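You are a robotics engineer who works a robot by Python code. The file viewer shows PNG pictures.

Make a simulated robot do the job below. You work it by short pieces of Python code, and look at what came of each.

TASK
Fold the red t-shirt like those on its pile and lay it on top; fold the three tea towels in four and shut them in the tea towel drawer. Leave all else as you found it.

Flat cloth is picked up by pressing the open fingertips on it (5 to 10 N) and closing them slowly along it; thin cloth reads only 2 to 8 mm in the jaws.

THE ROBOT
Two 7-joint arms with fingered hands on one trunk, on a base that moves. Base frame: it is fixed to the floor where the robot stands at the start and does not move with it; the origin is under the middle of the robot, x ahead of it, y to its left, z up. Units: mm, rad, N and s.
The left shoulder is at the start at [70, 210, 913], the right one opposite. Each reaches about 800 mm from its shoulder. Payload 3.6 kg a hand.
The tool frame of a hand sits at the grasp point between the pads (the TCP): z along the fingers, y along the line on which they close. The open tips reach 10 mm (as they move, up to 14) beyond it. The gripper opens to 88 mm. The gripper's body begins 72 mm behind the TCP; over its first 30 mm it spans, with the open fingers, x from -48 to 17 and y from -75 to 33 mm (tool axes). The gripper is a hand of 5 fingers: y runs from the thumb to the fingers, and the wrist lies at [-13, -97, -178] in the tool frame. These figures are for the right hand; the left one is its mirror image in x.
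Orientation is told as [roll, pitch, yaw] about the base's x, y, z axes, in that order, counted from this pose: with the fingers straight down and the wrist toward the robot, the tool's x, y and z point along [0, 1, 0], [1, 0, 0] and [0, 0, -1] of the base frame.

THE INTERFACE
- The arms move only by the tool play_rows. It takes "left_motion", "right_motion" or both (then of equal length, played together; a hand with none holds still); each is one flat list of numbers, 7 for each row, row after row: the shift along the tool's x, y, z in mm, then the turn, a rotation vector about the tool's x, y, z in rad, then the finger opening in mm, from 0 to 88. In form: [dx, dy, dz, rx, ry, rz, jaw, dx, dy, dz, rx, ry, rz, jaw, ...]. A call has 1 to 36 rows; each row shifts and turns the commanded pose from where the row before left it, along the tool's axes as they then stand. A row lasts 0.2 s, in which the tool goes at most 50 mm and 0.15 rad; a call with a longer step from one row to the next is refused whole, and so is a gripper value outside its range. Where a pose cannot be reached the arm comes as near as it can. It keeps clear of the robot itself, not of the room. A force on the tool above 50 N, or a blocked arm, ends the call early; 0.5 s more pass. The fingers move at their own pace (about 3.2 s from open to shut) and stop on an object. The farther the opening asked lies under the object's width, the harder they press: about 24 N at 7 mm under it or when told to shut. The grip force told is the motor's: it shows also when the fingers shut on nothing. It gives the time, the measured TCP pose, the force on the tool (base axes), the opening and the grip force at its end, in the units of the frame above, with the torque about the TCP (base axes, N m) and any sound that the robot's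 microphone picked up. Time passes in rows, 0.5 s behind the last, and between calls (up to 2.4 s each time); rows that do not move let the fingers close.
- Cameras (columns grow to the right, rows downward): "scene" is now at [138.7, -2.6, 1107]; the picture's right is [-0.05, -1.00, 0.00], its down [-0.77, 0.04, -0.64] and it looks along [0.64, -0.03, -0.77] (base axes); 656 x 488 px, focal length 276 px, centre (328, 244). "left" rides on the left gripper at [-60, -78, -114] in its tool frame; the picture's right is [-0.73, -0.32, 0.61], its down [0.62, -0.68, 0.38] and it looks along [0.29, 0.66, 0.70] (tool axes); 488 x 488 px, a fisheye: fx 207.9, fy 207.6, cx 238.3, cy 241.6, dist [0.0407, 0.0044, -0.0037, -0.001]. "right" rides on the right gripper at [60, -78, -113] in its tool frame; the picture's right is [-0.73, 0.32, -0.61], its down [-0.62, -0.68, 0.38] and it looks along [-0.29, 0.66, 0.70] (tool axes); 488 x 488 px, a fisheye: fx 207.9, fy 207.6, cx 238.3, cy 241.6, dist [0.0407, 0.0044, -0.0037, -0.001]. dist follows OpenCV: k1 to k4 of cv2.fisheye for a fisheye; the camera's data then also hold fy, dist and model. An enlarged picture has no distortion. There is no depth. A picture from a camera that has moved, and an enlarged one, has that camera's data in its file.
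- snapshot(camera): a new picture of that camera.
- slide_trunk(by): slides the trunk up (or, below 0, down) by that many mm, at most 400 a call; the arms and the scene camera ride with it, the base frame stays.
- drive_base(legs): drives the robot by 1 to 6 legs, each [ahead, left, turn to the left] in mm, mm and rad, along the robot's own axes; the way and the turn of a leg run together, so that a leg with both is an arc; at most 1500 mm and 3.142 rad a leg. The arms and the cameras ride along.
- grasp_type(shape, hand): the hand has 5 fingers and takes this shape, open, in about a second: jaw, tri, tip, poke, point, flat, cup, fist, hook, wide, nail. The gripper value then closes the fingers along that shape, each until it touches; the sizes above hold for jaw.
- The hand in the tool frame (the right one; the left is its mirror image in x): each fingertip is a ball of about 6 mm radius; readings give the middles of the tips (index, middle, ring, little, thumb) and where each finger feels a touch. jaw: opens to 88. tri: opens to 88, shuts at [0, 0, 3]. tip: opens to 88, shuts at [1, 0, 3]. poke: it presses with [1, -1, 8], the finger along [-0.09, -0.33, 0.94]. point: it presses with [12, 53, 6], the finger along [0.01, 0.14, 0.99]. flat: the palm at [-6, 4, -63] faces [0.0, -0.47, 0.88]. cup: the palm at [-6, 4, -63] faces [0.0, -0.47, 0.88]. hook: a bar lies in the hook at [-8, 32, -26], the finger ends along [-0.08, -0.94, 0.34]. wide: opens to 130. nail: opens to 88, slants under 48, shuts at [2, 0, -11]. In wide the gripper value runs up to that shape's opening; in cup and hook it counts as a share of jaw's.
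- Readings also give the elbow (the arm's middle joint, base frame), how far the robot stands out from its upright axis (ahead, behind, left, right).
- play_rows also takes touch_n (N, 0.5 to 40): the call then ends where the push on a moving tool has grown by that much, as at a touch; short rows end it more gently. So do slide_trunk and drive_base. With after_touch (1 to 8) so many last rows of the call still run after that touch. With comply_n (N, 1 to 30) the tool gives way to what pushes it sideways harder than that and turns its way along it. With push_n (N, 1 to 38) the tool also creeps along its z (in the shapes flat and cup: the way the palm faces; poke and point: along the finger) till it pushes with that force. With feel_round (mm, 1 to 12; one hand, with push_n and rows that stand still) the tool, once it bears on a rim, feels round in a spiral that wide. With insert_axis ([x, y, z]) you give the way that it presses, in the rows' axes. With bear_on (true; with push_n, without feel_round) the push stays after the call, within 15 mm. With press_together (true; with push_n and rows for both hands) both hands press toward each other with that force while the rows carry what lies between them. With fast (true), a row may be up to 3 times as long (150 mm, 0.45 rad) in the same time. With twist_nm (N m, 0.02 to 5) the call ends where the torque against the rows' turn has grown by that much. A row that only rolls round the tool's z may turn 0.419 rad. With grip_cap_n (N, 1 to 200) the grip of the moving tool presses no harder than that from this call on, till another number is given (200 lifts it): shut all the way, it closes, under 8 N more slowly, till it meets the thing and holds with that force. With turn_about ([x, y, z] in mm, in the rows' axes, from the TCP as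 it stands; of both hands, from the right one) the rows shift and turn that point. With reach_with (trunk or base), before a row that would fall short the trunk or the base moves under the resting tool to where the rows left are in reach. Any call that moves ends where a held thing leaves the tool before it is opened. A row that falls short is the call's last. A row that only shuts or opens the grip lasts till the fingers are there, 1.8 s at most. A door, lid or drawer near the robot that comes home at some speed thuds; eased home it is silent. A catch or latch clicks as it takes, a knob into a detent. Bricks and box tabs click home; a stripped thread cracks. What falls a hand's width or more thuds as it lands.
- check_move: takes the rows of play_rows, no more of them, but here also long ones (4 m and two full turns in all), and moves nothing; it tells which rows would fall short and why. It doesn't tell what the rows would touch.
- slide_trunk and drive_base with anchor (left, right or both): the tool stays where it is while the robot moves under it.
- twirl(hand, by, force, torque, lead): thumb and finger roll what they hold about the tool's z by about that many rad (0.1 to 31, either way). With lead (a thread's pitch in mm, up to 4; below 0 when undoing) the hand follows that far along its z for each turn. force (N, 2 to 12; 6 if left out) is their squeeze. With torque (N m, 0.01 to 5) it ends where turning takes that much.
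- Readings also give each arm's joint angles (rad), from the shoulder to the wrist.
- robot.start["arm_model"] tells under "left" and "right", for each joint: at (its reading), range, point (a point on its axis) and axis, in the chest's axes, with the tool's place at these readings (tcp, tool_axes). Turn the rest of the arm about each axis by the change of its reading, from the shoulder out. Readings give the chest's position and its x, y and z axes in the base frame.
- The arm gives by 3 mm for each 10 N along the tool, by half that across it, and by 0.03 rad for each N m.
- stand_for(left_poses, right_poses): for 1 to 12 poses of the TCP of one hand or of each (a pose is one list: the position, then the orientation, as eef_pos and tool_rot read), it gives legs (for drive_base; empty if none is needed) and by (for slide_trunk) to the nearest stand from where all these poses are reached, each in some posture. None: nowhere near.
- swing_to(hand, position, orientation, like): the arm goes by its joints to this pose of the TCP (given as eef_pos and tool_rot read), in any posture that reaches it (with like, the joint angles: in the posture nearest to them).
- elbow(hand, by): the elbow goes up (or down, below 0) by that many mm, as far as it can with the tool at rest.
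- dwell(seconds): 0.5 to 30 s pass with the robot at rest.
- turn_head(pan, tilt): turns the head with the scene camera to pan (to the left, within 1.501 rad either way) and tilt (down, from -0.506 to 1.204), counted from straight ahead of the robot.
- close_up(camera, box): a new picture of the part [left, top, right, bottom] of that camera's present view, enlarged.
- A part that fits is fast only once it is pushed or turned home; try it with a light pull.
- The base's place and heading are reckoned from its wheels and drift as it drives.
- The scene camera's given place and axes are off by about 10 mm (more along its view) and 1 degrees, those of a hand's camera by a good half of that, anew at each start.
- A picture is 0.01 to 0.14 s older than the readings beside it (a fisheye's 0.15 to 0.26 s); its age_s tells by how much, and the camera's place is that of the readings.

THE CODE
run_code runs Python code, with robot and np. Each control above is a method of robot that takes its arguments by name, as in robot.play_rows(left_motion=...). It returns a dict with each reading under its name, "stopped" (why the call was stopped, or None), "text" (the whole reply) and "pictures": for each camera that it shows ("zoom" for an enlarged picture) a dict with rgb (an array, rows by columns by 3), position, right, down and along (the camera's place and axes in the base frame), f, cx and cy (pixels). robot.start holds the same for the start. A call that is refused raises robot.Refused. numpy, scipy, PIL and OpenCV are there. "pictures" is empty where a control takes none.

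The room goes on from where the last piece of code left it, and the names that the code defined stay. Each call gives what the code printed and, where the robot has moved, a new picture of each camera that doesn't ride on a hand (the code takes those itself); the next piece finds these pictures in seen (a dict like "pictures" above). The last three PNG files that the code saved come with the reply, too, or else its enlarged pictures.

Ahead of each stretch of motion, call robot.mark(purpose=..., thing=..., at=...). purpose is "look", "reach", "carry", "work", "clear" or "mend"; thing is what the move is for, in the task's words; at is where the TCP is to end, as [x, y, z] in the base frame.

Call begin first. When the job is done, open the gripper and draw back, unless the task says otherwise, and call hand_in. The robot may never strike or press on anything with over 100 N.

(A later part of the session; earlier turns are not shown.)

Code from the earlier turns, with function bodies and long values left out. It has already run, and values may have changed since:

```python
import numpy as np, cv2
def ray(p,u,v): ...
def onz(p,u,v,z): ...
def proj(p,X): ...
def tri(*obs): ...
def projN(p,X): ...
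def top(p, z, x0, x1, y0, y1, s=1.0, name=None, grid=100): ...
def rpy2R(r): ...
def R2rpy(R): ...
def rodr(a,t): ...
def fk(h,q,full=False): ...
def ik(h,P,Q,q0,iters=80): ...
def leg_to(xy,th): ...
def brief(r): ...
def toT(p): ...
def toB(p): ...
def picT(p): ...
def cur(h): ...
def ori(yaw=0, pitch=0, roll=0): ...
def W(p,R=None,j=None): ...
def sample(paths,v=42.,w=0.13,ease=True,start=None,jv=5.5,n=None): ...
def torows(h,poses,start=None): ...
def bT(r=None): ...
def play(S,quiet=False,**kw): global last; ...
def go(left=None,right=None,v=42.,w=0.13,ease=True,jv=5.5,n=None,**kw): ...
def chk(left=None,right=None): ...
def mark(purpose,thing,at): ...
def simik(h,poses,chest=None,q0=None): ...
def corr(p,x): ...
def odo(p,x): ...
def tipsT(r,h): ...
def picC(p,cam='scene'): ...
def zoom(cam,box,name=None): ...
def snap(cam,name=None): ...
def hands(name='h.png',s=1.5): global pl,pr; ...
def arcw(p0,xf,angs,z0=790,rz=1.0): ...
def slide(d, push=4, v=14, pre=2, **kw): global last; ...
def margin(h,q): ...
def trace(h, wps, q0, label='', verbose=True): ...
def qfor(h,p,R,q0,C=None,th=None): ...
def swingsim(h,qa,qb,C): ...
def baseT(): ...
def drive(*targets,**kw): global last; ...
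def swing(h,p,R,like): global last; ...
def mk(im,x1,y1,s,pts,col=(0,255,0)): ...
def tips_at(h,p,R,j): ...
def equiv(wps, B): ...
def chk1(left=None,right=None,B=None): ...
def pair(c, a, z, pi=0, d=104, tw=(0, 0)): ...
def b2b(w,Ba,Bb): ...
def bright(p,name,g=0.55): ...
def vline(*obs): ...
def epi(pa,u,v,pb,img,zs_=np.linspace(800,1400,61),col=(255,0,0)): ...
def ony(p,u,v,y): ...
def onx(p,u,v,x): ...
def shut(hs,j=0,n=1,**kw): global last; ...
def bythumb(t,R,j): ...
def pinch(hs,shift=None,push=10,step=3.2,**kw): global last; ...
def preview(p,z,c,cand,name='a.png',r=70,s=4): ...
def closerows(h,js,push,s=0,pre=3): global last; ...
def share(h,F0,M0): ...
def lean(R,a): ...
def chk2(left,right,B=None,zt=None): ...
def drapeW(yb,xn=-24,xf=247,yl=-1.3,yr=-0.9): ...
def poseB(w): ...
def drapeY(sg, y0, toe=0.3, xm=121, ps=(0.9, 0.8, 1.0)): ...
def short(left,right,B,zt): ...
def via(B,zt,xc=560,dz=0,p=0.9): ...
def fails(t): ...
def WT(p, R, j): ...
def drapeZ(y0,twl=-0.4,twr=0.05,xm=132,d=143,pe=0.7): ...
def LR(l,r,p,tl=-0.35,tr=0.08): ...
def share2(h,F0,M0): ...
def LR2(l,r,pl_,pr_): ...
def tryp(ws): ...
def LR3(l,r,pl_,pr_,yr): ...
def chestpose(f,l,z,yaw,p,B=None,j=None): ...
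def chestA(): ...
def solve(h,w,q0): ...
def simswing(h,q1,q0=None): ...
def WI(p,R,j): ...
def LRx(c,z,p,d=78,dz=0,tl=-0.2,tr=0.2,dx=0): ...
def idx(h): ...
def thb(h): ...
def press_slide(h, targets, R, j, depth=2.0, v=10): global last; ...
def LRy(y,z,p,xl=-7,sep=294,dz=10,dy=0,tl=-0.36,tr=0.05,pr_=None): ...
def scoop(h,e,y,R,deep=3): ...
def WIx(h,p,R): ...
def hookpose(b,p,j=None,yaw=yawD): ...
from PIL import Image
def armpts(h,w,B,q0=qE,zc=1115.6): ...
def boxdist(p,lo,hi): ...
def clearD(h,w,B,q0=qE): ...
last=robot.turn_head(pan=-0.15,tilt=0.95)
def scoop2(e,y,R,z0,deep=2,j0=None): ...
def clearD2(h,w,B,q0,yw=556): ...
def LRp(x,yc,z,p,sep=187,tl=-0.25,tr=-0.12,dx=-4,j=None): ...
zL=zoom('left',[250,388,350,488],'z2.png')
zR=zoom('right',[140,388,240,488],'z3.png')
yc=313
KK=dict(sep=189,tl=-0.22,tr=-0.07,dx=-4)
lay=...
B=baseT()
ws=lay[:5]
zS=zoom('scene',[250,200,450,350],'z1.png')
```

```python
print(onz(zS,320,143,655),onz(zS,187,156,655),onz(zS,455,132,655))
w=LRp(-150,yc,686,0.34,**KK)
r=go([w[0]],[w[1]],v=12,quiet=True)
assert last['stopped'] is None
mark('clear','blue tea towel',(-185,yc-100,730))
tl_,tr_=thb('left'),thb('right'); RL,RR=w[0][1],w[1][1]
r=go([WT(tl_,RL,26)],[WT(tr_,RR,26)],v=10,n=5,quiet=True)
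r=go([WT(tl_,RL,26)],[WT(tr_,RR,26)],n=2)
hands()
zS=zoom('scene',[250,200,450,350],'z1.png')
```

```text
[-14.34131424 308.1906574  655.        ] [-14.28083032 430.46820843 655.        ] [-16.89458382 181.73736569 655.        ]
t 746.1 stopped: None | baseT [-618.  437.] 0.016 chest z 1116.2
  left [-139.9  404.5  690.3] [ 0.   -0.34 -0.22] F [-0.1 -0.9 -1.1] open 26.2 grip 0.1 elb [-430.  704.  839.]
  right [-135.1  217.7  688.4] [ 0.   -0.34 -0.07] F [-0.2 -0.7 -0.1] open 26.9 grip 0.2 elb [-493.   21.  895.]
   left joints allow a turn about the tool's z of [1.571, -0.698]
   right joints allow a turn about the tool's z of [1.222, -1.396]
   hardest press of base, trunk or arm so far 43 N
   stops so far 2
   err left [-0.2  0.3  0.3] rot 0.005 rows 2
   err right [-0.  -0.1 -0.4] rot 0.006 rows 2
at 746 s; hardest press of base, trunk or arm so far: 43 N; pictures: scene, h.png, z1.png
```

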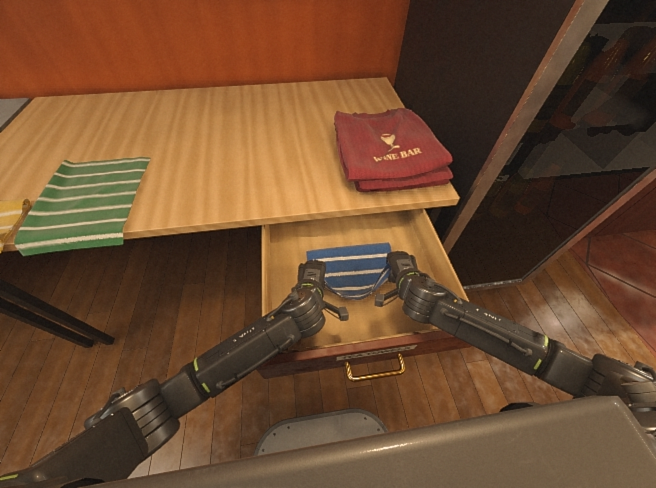

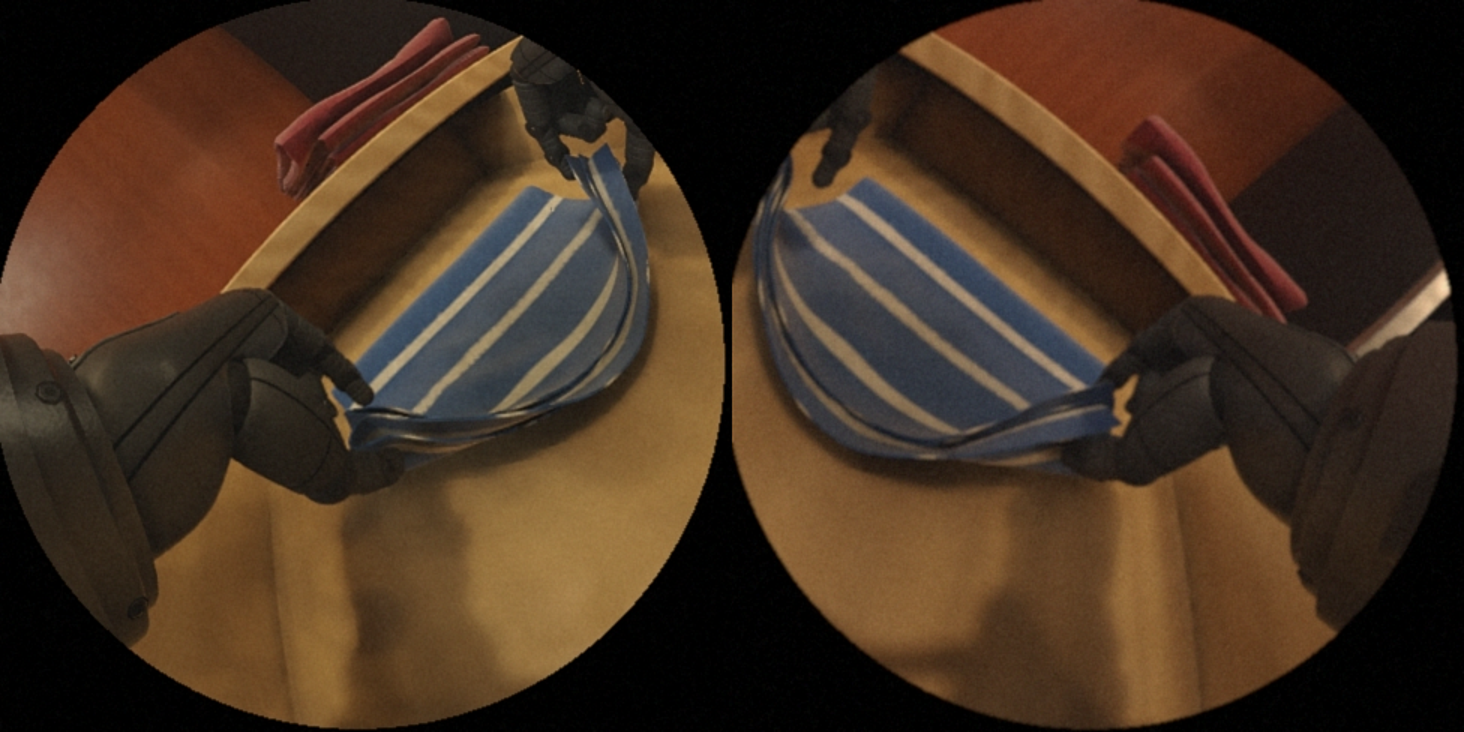

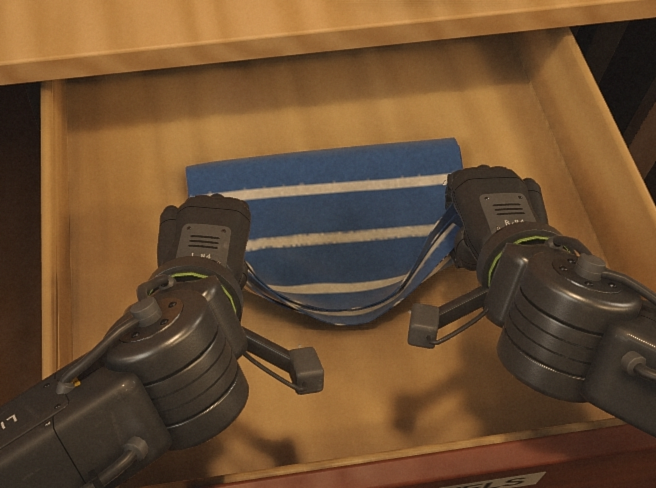

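```python
r=go([WT(tl_+[-28,2,4],RL,26),WT(tl_+[-58,5,16],RL,26),WT(tl_+[-62,8,60],ori(-0.22,0.45),30)],[WT(tr_+[-28,-2,4],RR,26),WT(tr_+[-58,-5,16],RR,26),WT(tr_+[-62,-8,60],ori(-0.07,0.45),30)],v=14)
hands()
zS=zoom('scene',[250,200,450,350],'z1.png')
```

```text
t 748.4 stopped: None | baseT [-618.  437.] 0.016 chest z 1116.2
  left [-200.6  411.4  752.4] [ 0.   -0.45 -0.22] F [ 0.6 -0.9 -2. ] open 28.3 grip 0.2 elb [-462.  732.  834.]
  right [-197.1  210.2  751.5] [-0.01 -0.45 -0.07] F [-0.  -0.5  0. ] open 29.7 grip 0.1 elb [-536.  -17.  931.]
   left joints allow a turn about the tool's z of [1.92, -0.698]
   right joints allow a turn about the tool's z of [1.222, -1.047]
   hardest press of base, trunk or arm so far 43 N
   stops so far 2
   err left [ 0.3 -0.6 -0.3] rot 0.001 rows 9
   err right [-0.8  0.4 -0. ] rot 0.01 rows 9
at 748 s; hardest press of base, trunk or arm so far: 43 N; pictures: scene, h.png, z1.png
```

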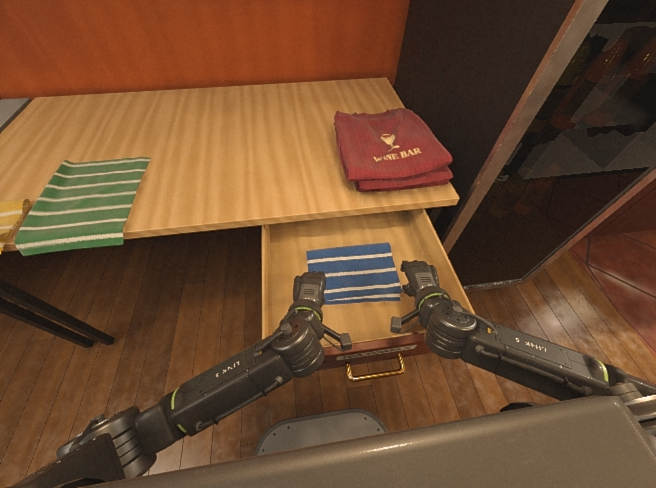

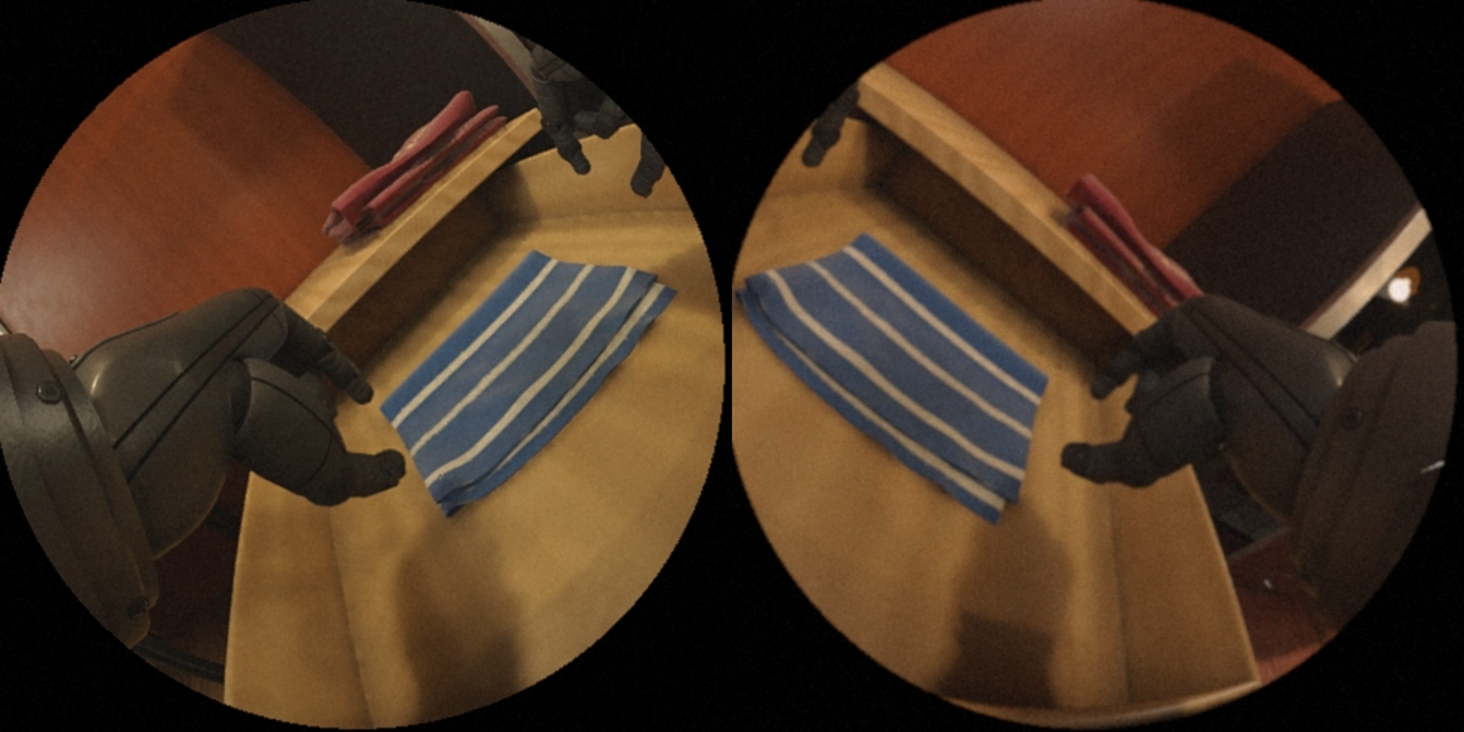

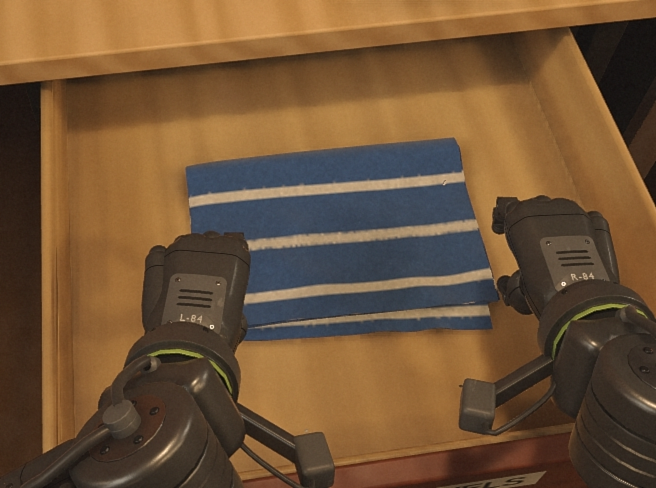

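```python
print([np.round(onz(zS,u,v,zz)) for u,v,zz in [(187,167,660),(455,138,660),(498,300,652),(492,329,645),(250,338,645),(250,325,652)]])
wl=chestpose(365,100,852,-0.2,1.15,j=50); wr=chestpose(365,-100,852,0.2,1.15,j=50)
print(tryp([(wl,wr)]))
mark('reach','green tea towel',(-80,900,852))
r=go([wl],[wr],v=30)
assert last['stopped'] is None
r=drive((-600,740,0.01),(-440,1000,0.015))
print(last['stopped'],baseT())
last=robot.turn_head(pan=0,tilt=0.9)
s=snap('scene','s.png')
hands()
```

```text
[array([-30., 431., 660.]), array([-27., 185., 660.]), array([-187.,  189.,  652.]), array([-208.,  199.,  645.]), array([-192.,  394.,  645.]), array([-184.,  393.,  652.])]
[]
t 750.5 stopped: None | baseT [-618.  437.] 0.016 chest z 1116.5
  left [-254.5  543.   851.7] [-0.01 -1.15 -0.18] F [ 1.1 -3.2 -4.5] open 51.1 grip 0.0 elb [-543.  864.  896.]
  right [-251.6  343.   852.5] [ 0.   -1.15  0.21] F [ 0.4 -2.   0.8] open 49.0 grip 0.1 elb [-576.   30.  883.]
   left joints allow a turn about the tool's z of [1.571, -1.92]
   right joints allow a turn about the tool's z of [1.92, -1.571]
   hardest press of base, trunk or arm so far 43 N
   stops so far 2
   err left [-0.   0.5 -0.3] rot 0.003 rows 7
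   err right [-0.3  0.6  0.5] rot 0.003 rows 7
t 754.6 stopped: None | baseT [-436.  995.] 0.01 chest z 1116.5
  left [ -73.1 1097.9  851.7] [-0.01 -1.15 -0.19] F [ 0.4 -2.5 -4.8] open 51.1 grip 0.1 elb [-359. 1420.  896.]
  right [-72.  898.2 852.1] [ 0.   -1.15  0.2 ] F [ 0.7 -2.   0.9] open 49.0 grip 0.1 elb [-400.  587.  883.]
   hardest press of base, trunk or arm so far 43 N
   stops so far 2
None [-435.61530328  995.42911227    0.01      ]
at 756 s; hardest press of base, trunk or arm so far: 43 N; pictures: scene, s.png, h.png
```

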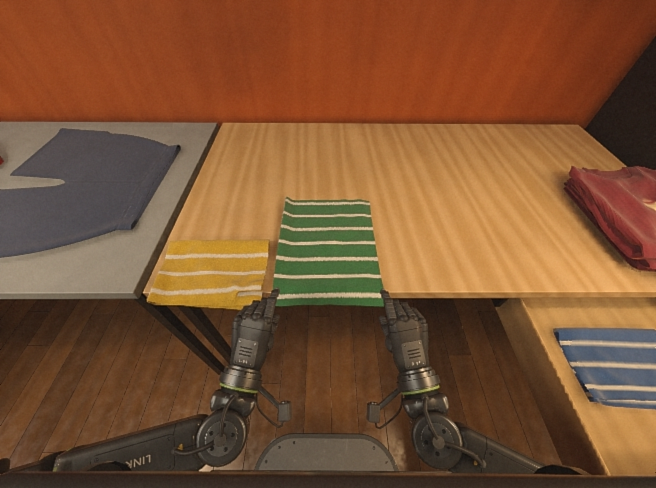

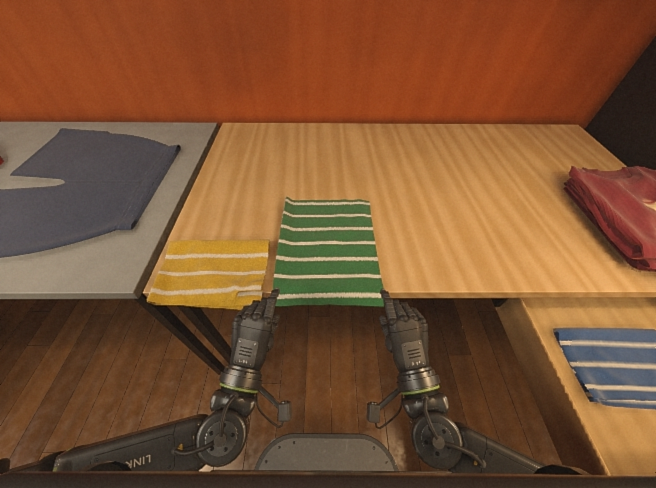

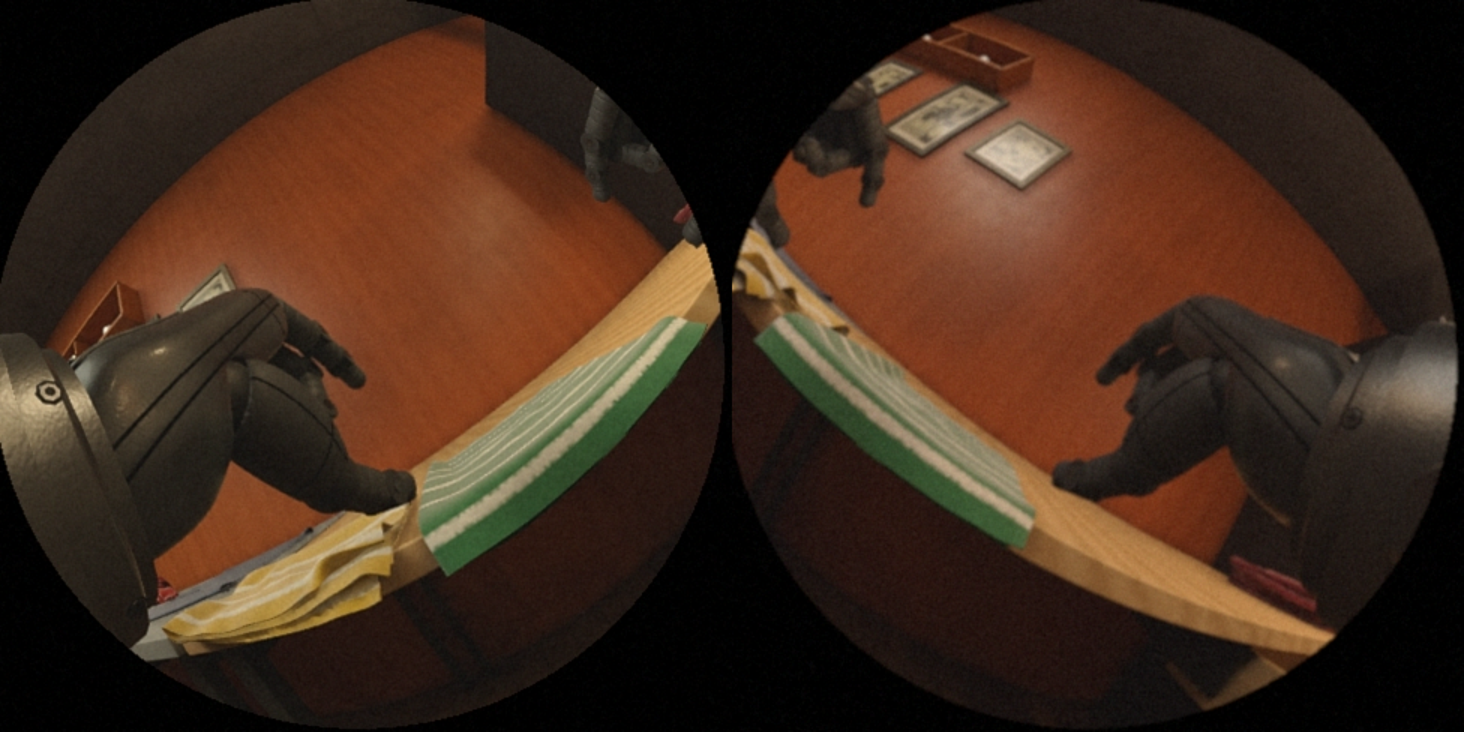

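```python
zS=zoom('scene',[250,190,420,316],'z1.png')
pl_=snap('left'); pr_=snap('right')
print('L corner',tri((pl_,447/1.5,576/1.5),(pr_,754/1.5-488,343/1.5)))
print('R corner',tri((pl_,705/1.5,324/1.5),(pr_,1025/1.5-488,548/1.5)))
top(s,783,-100,400,800,1400,s=1.5,name='t.png',grid=50)
print('edge',onz(s,400,291,780),onz(s,500,292,780),onz(s,146,291,780))
```

```text
L corner (array([  -8.7, 1126.4,  746.8]), [0.2, 0.2])
R corner (array([-26.2, 878. , 767.7]), [0.6, 0.6])
edge [  3.00003599 840.45577217 780.        ] [  4.95070891 616.46907218 780.        ] [  -8.32123478 1405.62360557  780.        ]
at 756 s; hardest press of base, trunk or arm so far: 43 N; pictures: z1.png, t.png
```

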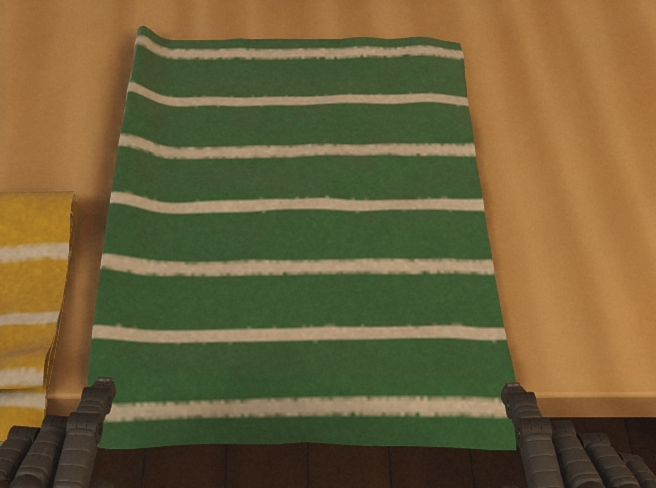

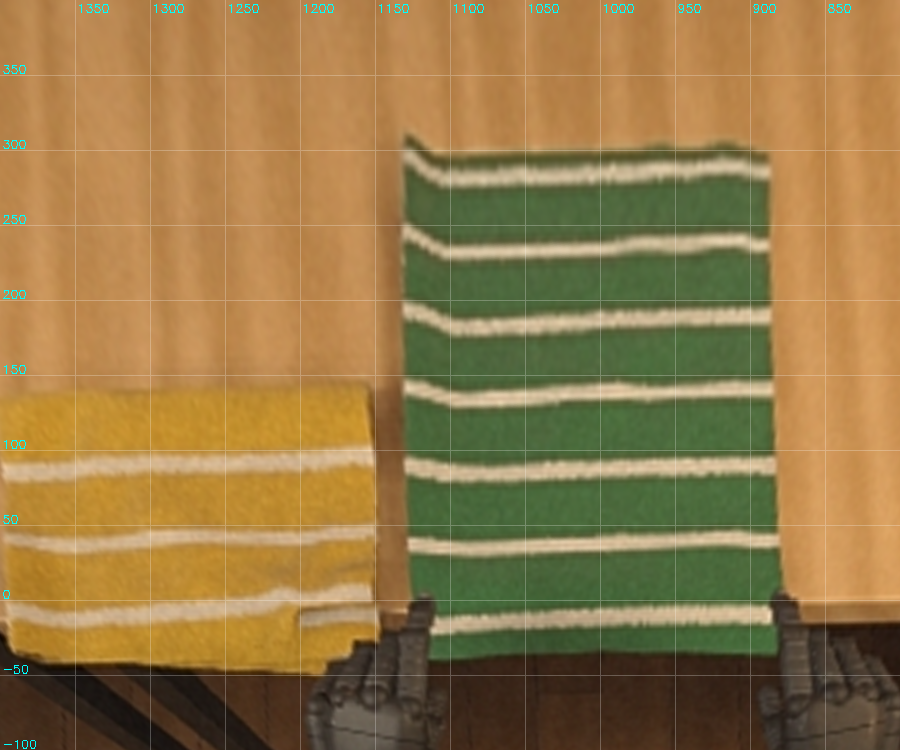

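```python
def isgreen(p,X):
    u,v=proj(p,X); 
    c=p['rgb'][int(round(v)),int(round(u))].astype(float); return c[1]>c[0]*1.05
for u,v in [(110,448),(130,449),(160,449),(250,446),(330,443),(430,446),(490,449),(510,450)]:
    res=[]
    for p in (pl_,pr_):
        for zz in np.arange(725,790,0.5):
            X=onz(zS,u,v,zz)
            try:
                if isgreen(p,X): res.append(np.round(X)); break
            except Exception as ex: pass
    print(u,res)
zL=zoom('left',[270,330,350,410],'z2.png')
zR=zoom('right',[150,310,230,390],'z3.png')
```

```text
110 [array([ -26., 1112.,  756.])]
130 [array([ -27., 1100.,  756.]), array([ -26., 1100.,  755.])]
160 [array([ -26., 1083.,  756.]), array([ -26., 1083.,  755.])]
250 [array([ -24., 1031.,  756.]), array([ -24., 1031.,  756.])]
330 [array([-22., 984., 758.]), array([-22., 984., 758.])]
430 [array([-24., 926., 761.]), array([-25., 927., 762.])]
490 [array([-27., 892., 764.]), array([-26., 892., 762.])]
510 [array([-30., 882., 768.])]
at 756 s; hardest press of base, trunk or arm so far: 43 N; pictures: z2.png, z3.png
```

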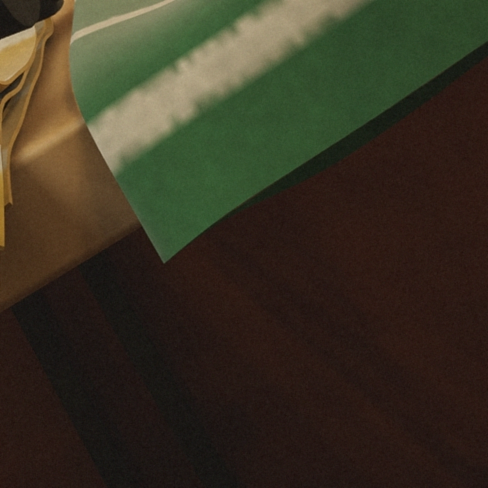

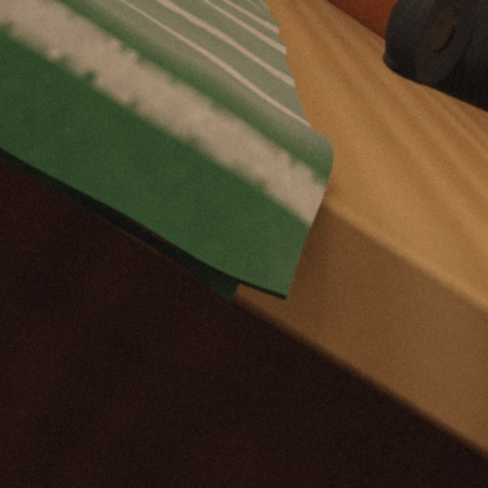

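```python
RL=ori(-0.1,1.15); RR=ori(0.12,1.15)
def scoop3(e,y,R,z0,deep):
    sp=R[2,1]
    def jz(z,zi): return float(np.clip((zi-z)/sp-12,18,80))
    pts=[(e-55,z0-1,810),(e-1,z0,810),(e-13,z0+8,812),(e-12.5,763,815),(e-12,777,817),(e-10.5,790,820),(e+deep,792,820)]
    ws=[WT(np.array([x,y,z]),R,jz(z,zi)) for x,z,zi in pts]
    ws.append(WT(np.array([e+deep,y,792.]),R,0))
    return ws
wsL=scoop3(-2.5,1104,RL,740,-8); wsR=scoop3(1.5,908,RR,741,-8)
preL=WT(np.array([-85,1102,775.]),RL,62); preR=WT(np.array([-82,905,775.]),RR,62)
print(tryp(list(zip([preL]+wsL,[preR]+wsR))))
mark('reach','green tea towel',wsR[-1][0])
r=go([preL]+wsL[:2],[preR]+wsR[:2],v=20)
print(last['stopped'],thb('left'),thb('right'),idx('left'),idx('right'))
hands()
```

```text
[]
t 758.8 stopped: None | baseT [-436.  996.] 0.01 chest z 1116.5
  left [  10.5 1101.7  775.6] [-0.01 -1.15 -0.09] F [ 0.9 -2.9 -4.5] open 67.9 grip 0.0 elb [-334. 1369.  858.]
  right [ 14.6 910.  776.4] [ 0.   -1.15  0.12] F [ 1.1 -1.9  0.6] open 63.3 grip 0.1 elb [-354.  648.  841.]
   left joints allow a turn about the tool's z of [3.84, -2.094]
   right joints allow a turn about the tool's z of [1.92, -4.014]
   hardest press of base, trunk or arm so far 43 N
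   stops so far 2
   err left [ 0.2 -1.  -0.2] rot 0.003 rows 9
   err right [0.6 0.4 0.1] rot 0.002 rows 9
None [  -3.45733151 1103.65429926  738.5130483 ] [  1.3451267  908.36676837 739.88165257] [  29.48690766 1100.26907819  808.59954759] [ 32.41516412 911.78831213 808.49940401]
at 759 s; hardest press of base, trunk or arm so far: 43 N; pictures: scene, h.png
```

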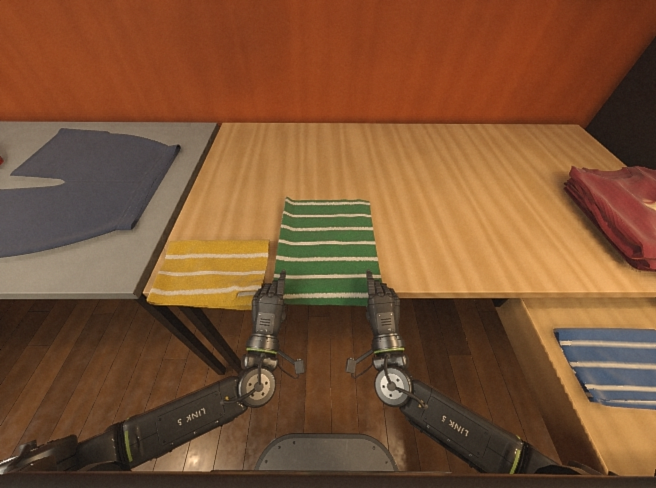

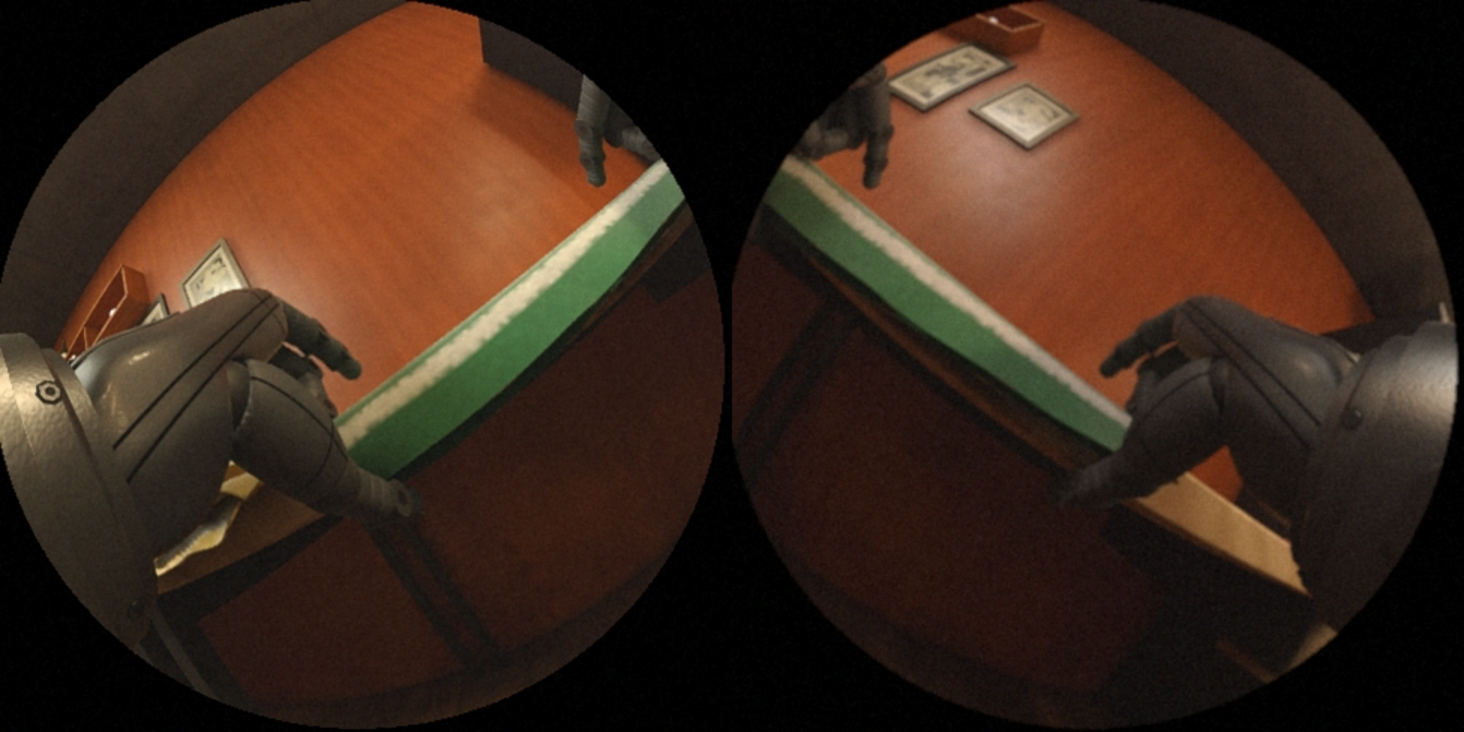

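```python
r=go(wsL[2:-1],wsR[2:-1],v=10)
print(last['stopped'],thb('left'),thb('right'),idx('left'),idx('right'))
hands()
zS=zoom('scene',[250,190,420,316],'z1.png')
```

```text
t 761.4 stopped: None | baseT [-436.  996.] 0.01 chest z 1116.5
  left [  -6.  1103.1  806.8] [-0.01 -1.15 -0.09] F [ 0.9 -2.9 -5.3] open 17.8 grip 0.2 elb [-345. 1383.  865.]
  right [ -2.3 908.7 806.4] [ 0.   -1.15  0.12] F [ 0.4 -1.6  1. ] open 17.8 grip 0.0 elb [-368.  637.  847.]
   left joints allow a turn about the tool's z of [4.014, -1.92]
   right joints allow a turn about the tool's z of [1.92, -4.014]
   hardest press of base, trunk or arm so far 43 N
   stops so far 2
   err left [ 0.1 -0.4 -0. ] rot 0.003 rows 10
   err right [-0.2  0.2 -0.4] rot 0.002 rows 10
None [  -9.3949103  1102.34680013  798.20147836] [ -7.25431502 908.86385891 791.37661587] [  -0.84135801 1101.62588128  815.1760776 ] [  5.33387835 910.94127036 816.6780338 ]
at 762 s; hardest press of base, trunk or arm so far: 43 N; pictures: scene, h.png, z1.png
```

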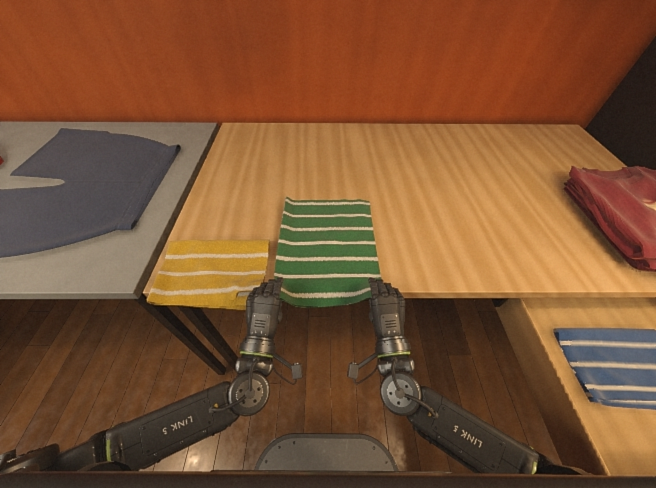

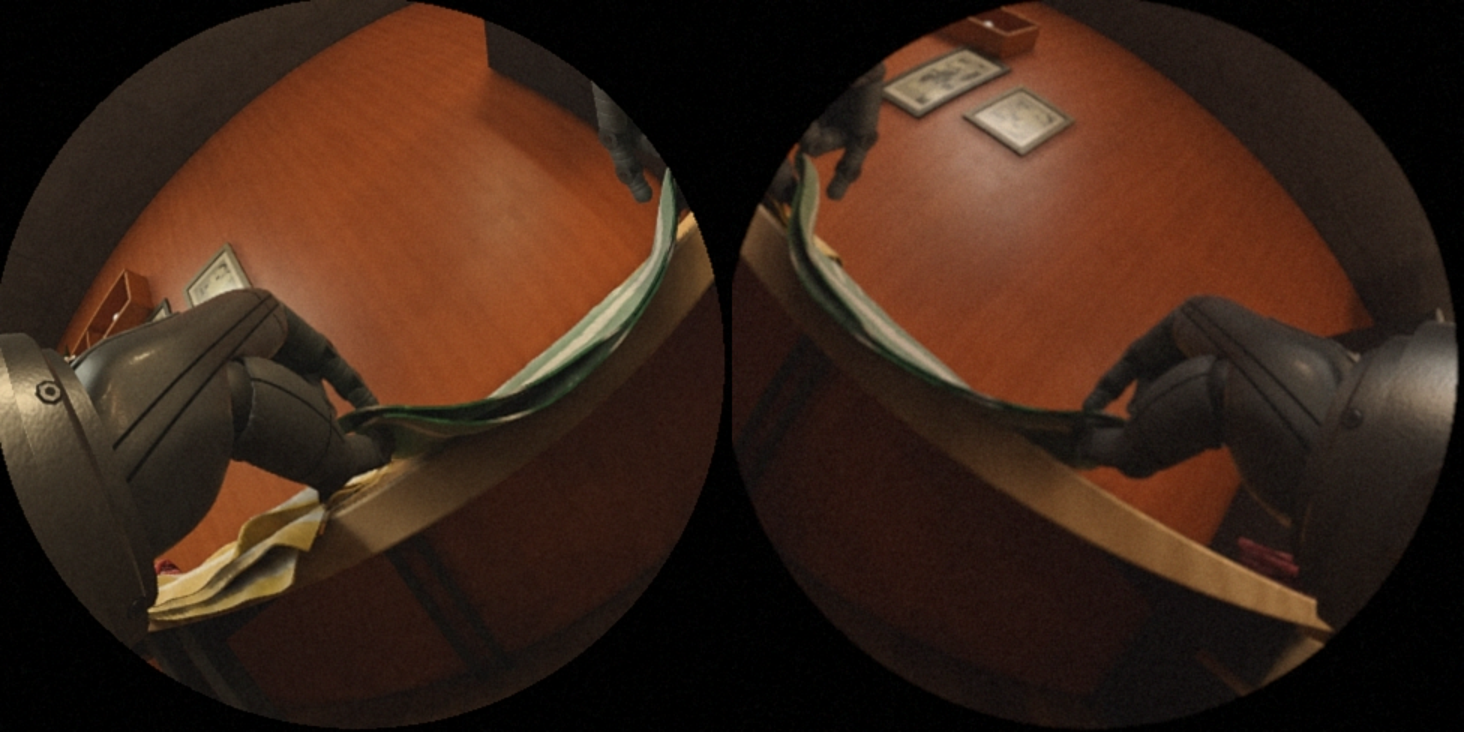

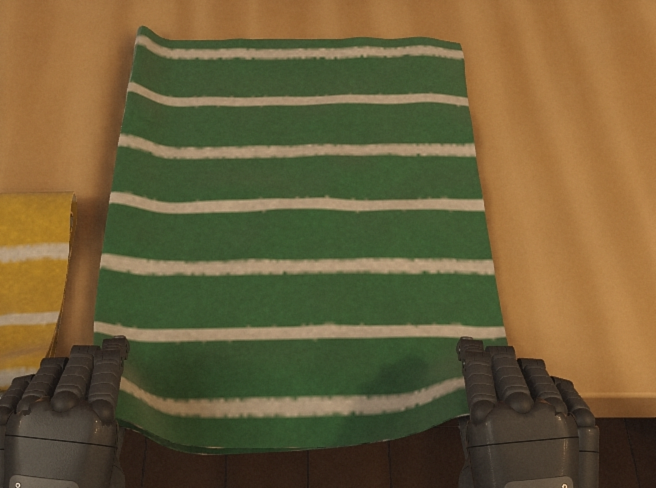

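```python
def zz2(bl=[200,240,300,340],br=[170,235,270,335],g=0.6):
    a1=zoom('left',bl); a2=zoom('right',br)
    im=np.hstack([a1['rgb'],a2['rgb']]); im=np.clip((im/255.)**g*255,0,255).astype(np.uint8)
    Image.fromarray(im).resize((1464,732),Image.BICUBIC).save('hz.png'); return a1,a2
_=zz2([225,255,285,315],[200,255,260,315])
```

```text
at 762 s; hardest press of base, trunk or arm so far: 43 N; pictures: hz.png
```

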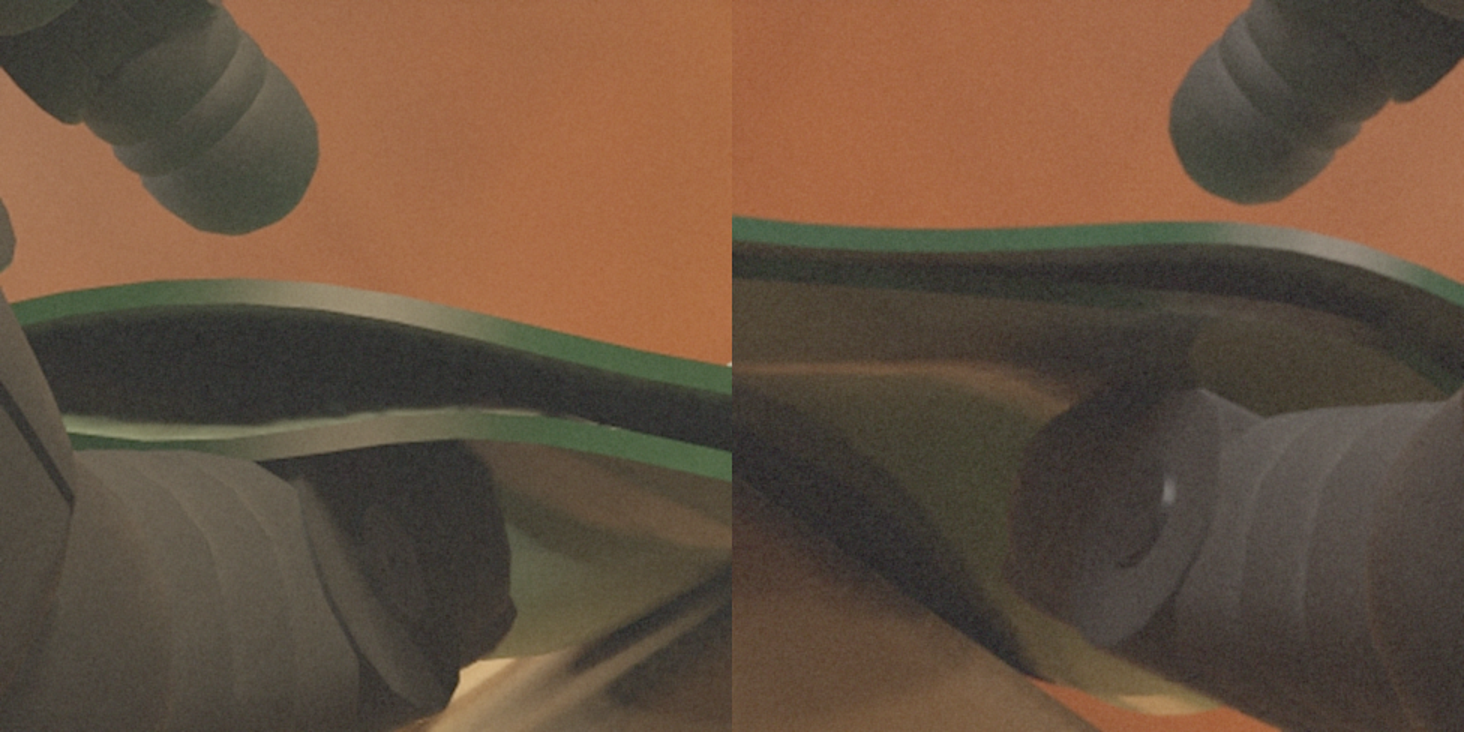

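```python
r=go(wsL[-1:],wsR[-1:],v=12,quiet=True)
r=go(wsL[-1:],wsR[-1:],n=1)
yc=1000
KG=dict(sep=197,tl=-0.15,tr=0.17,dx=-4)
hang=[LRp(15,yc+3,850,1.05,**KG),LRp(85,yc-5,985,0.92,**KG),LRp(92,yc-12,1132,0.85,**KG)]
print(tryp(hang))
mark('work','green tea towel',(92,yc-110,1132))
r=go([w[0] for w in hang],[w[1] for w in hang],v=30)
s=snap('scene','s.png')
hands()
```

```text
t 764.3 stopped: None | baseT [-436.  996.] 0.01 chest z 1116.5
  left [ -10.1 1104.6  798.4] [ 0.01 -1.15 -0.11] F [ 1.3 -3.1 -3.8] open 7.3 grip 23.8 elb [-348. 1383.  865.]
  right [ -5.9 907.2 798.7] [ 0.   -1.15  0.12] F [ 1.  -1.2  1.2] open 0.0 grip 24.6 elb [-370.  636.  847.]
   left joints allow a turn about the tool's z of [3.84, -1.92]
   right joints allow a turn about the tool's z of [1.92, -4.014]
   hardest press of base, trunk or arm so far 43 N
   stops so far 2
   err left [-0.3  0.6  0.1] rot 0.006 rows 1
   err right [-0.  -0.9  0.4] rot 0.003 rows 1
[]
t 767.9 stopped: None | baseT [-436.  996.] 0.01 chest z 1116.8
  left [  89.2 1087.9 1132.7] [-0.01 -0.86 -0.14] F [ 0.7 -2.3 -3.6] open 6.6 grip 23.4 elb [-143. 1414. 1119.]
  right [  93.1  888.9 1132.2] [ 0.   -0.86  0.17] F [ 0.7 -1.2  0.1] open 0.0 grip 24.3 elb [-144.  587. 1040.]
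   left joints allow a turn about the tool's z of [4.538, 0.0]
   right joints allow a turn about the tool's z of [0.0, -4.363]
   hardest press of base, trunk or arm so far 43 N
   stops so far 2
   err left [-0.8  1.4  0.7] rot 0.009 rows 13
   err right [-0.9 -0.6  0.2] rot 0.005 rows 13
at 768 s; hardest press of base, trunk or arm so far: 43 N; pictures: scene, s.png, h.png
```

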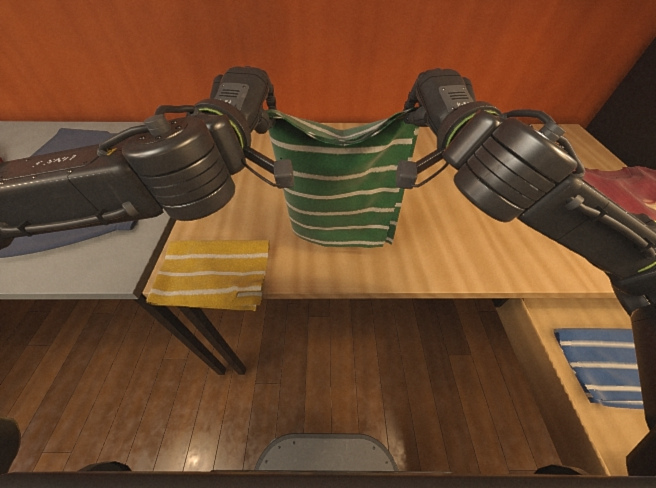

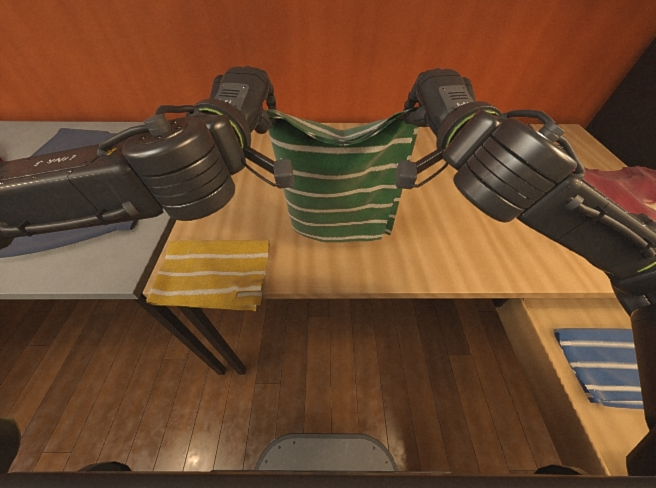

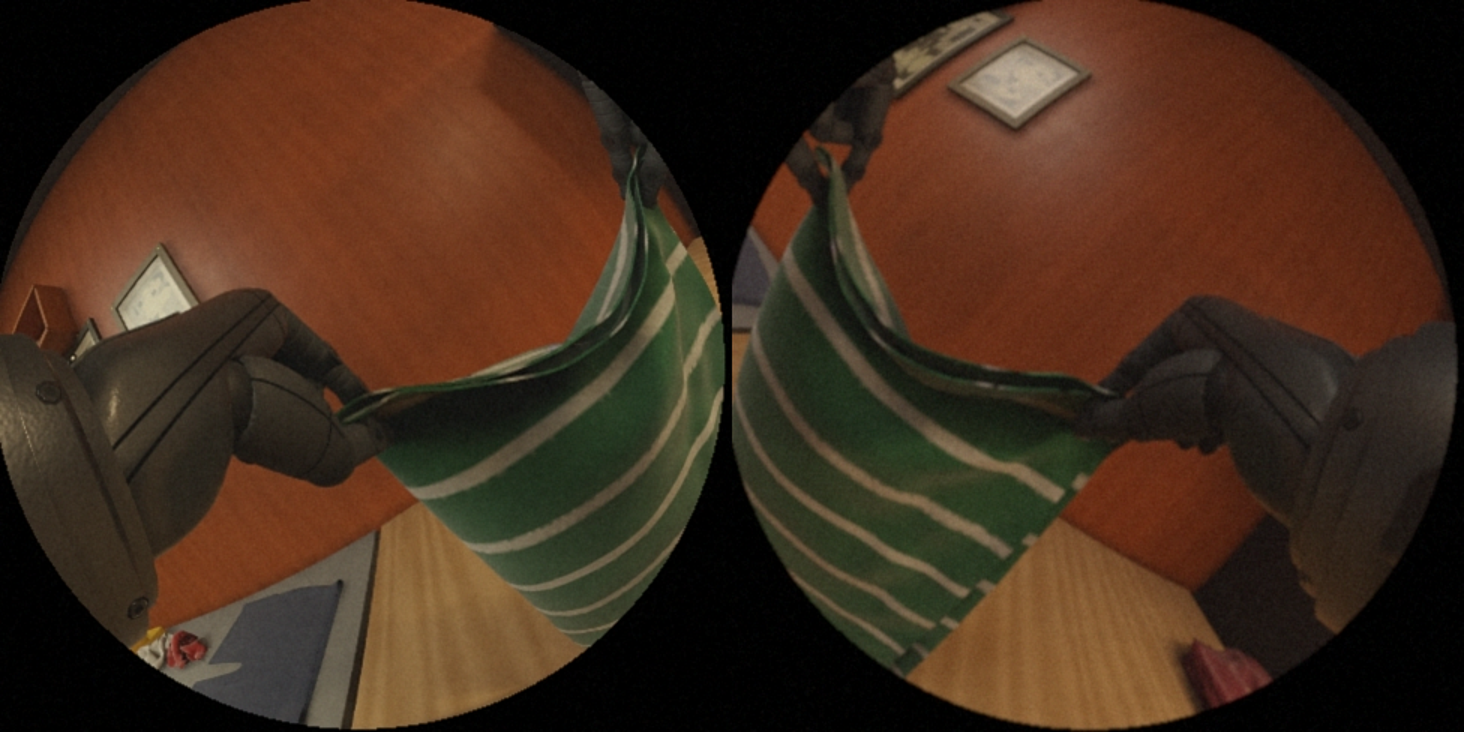

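```python
yc=988
KG=dict(sep=212,tl=-0.15,tr=0.17,dx=-4)
ws=[LRp(97,yc,1122,0.85,**KG),LRp(114,yc,1090,0.85,**KG),LRp(174,yc,1076,0.85,**KG),LRp(240,yc,1006,0.82,**KG),LRp(305,yc,928,0.8,**KG)]
print(tryp(ws))
mark('work','green tea towel',(305,yc-106,928))
r=go([w[0] for w in ws],[w[1] for w in ws],v=20)
s=snap('scene','s.png')
top(s,783,-50,450,750,1250,s=1.5,name='t.png',grid=50)
hands()
```

```text
[]
t 774.4 stopped: None | baseT [-436.  996.] 0.01 chest z 1117.4
  left [ 302.9 1093.   927.6] [ 0.01 -0.8  -0.16] F [ 0.9 -1.9 -3.1] open 6.6 grip 23.9 elb [-106. 1331. 1020.]
  right [306.1 882.1 927.6] [ 0.   -0.8   0.16] F [ 0.5 -1.5  0.9] open 0.0 grip 23.6 elb [-127.  669.  965.]
   left joints allow a turn about the tool's z of [2.094, -1.222]
   right joints allow a turn about the tool's z of [1.92, -2.094]
   hardest press of base, trunk or arm so far 43 N
   stops so far 2
   err left [-0.1 -1.  -0.4] rot 0.008 rows 17
   err right [-0.9  0.1 -0.4] rot 0.005 rows 17
at 775 s; hardest press of base, trunk or arm so far: 43 N; pictures: scene, s.png, t.png, h.png
```

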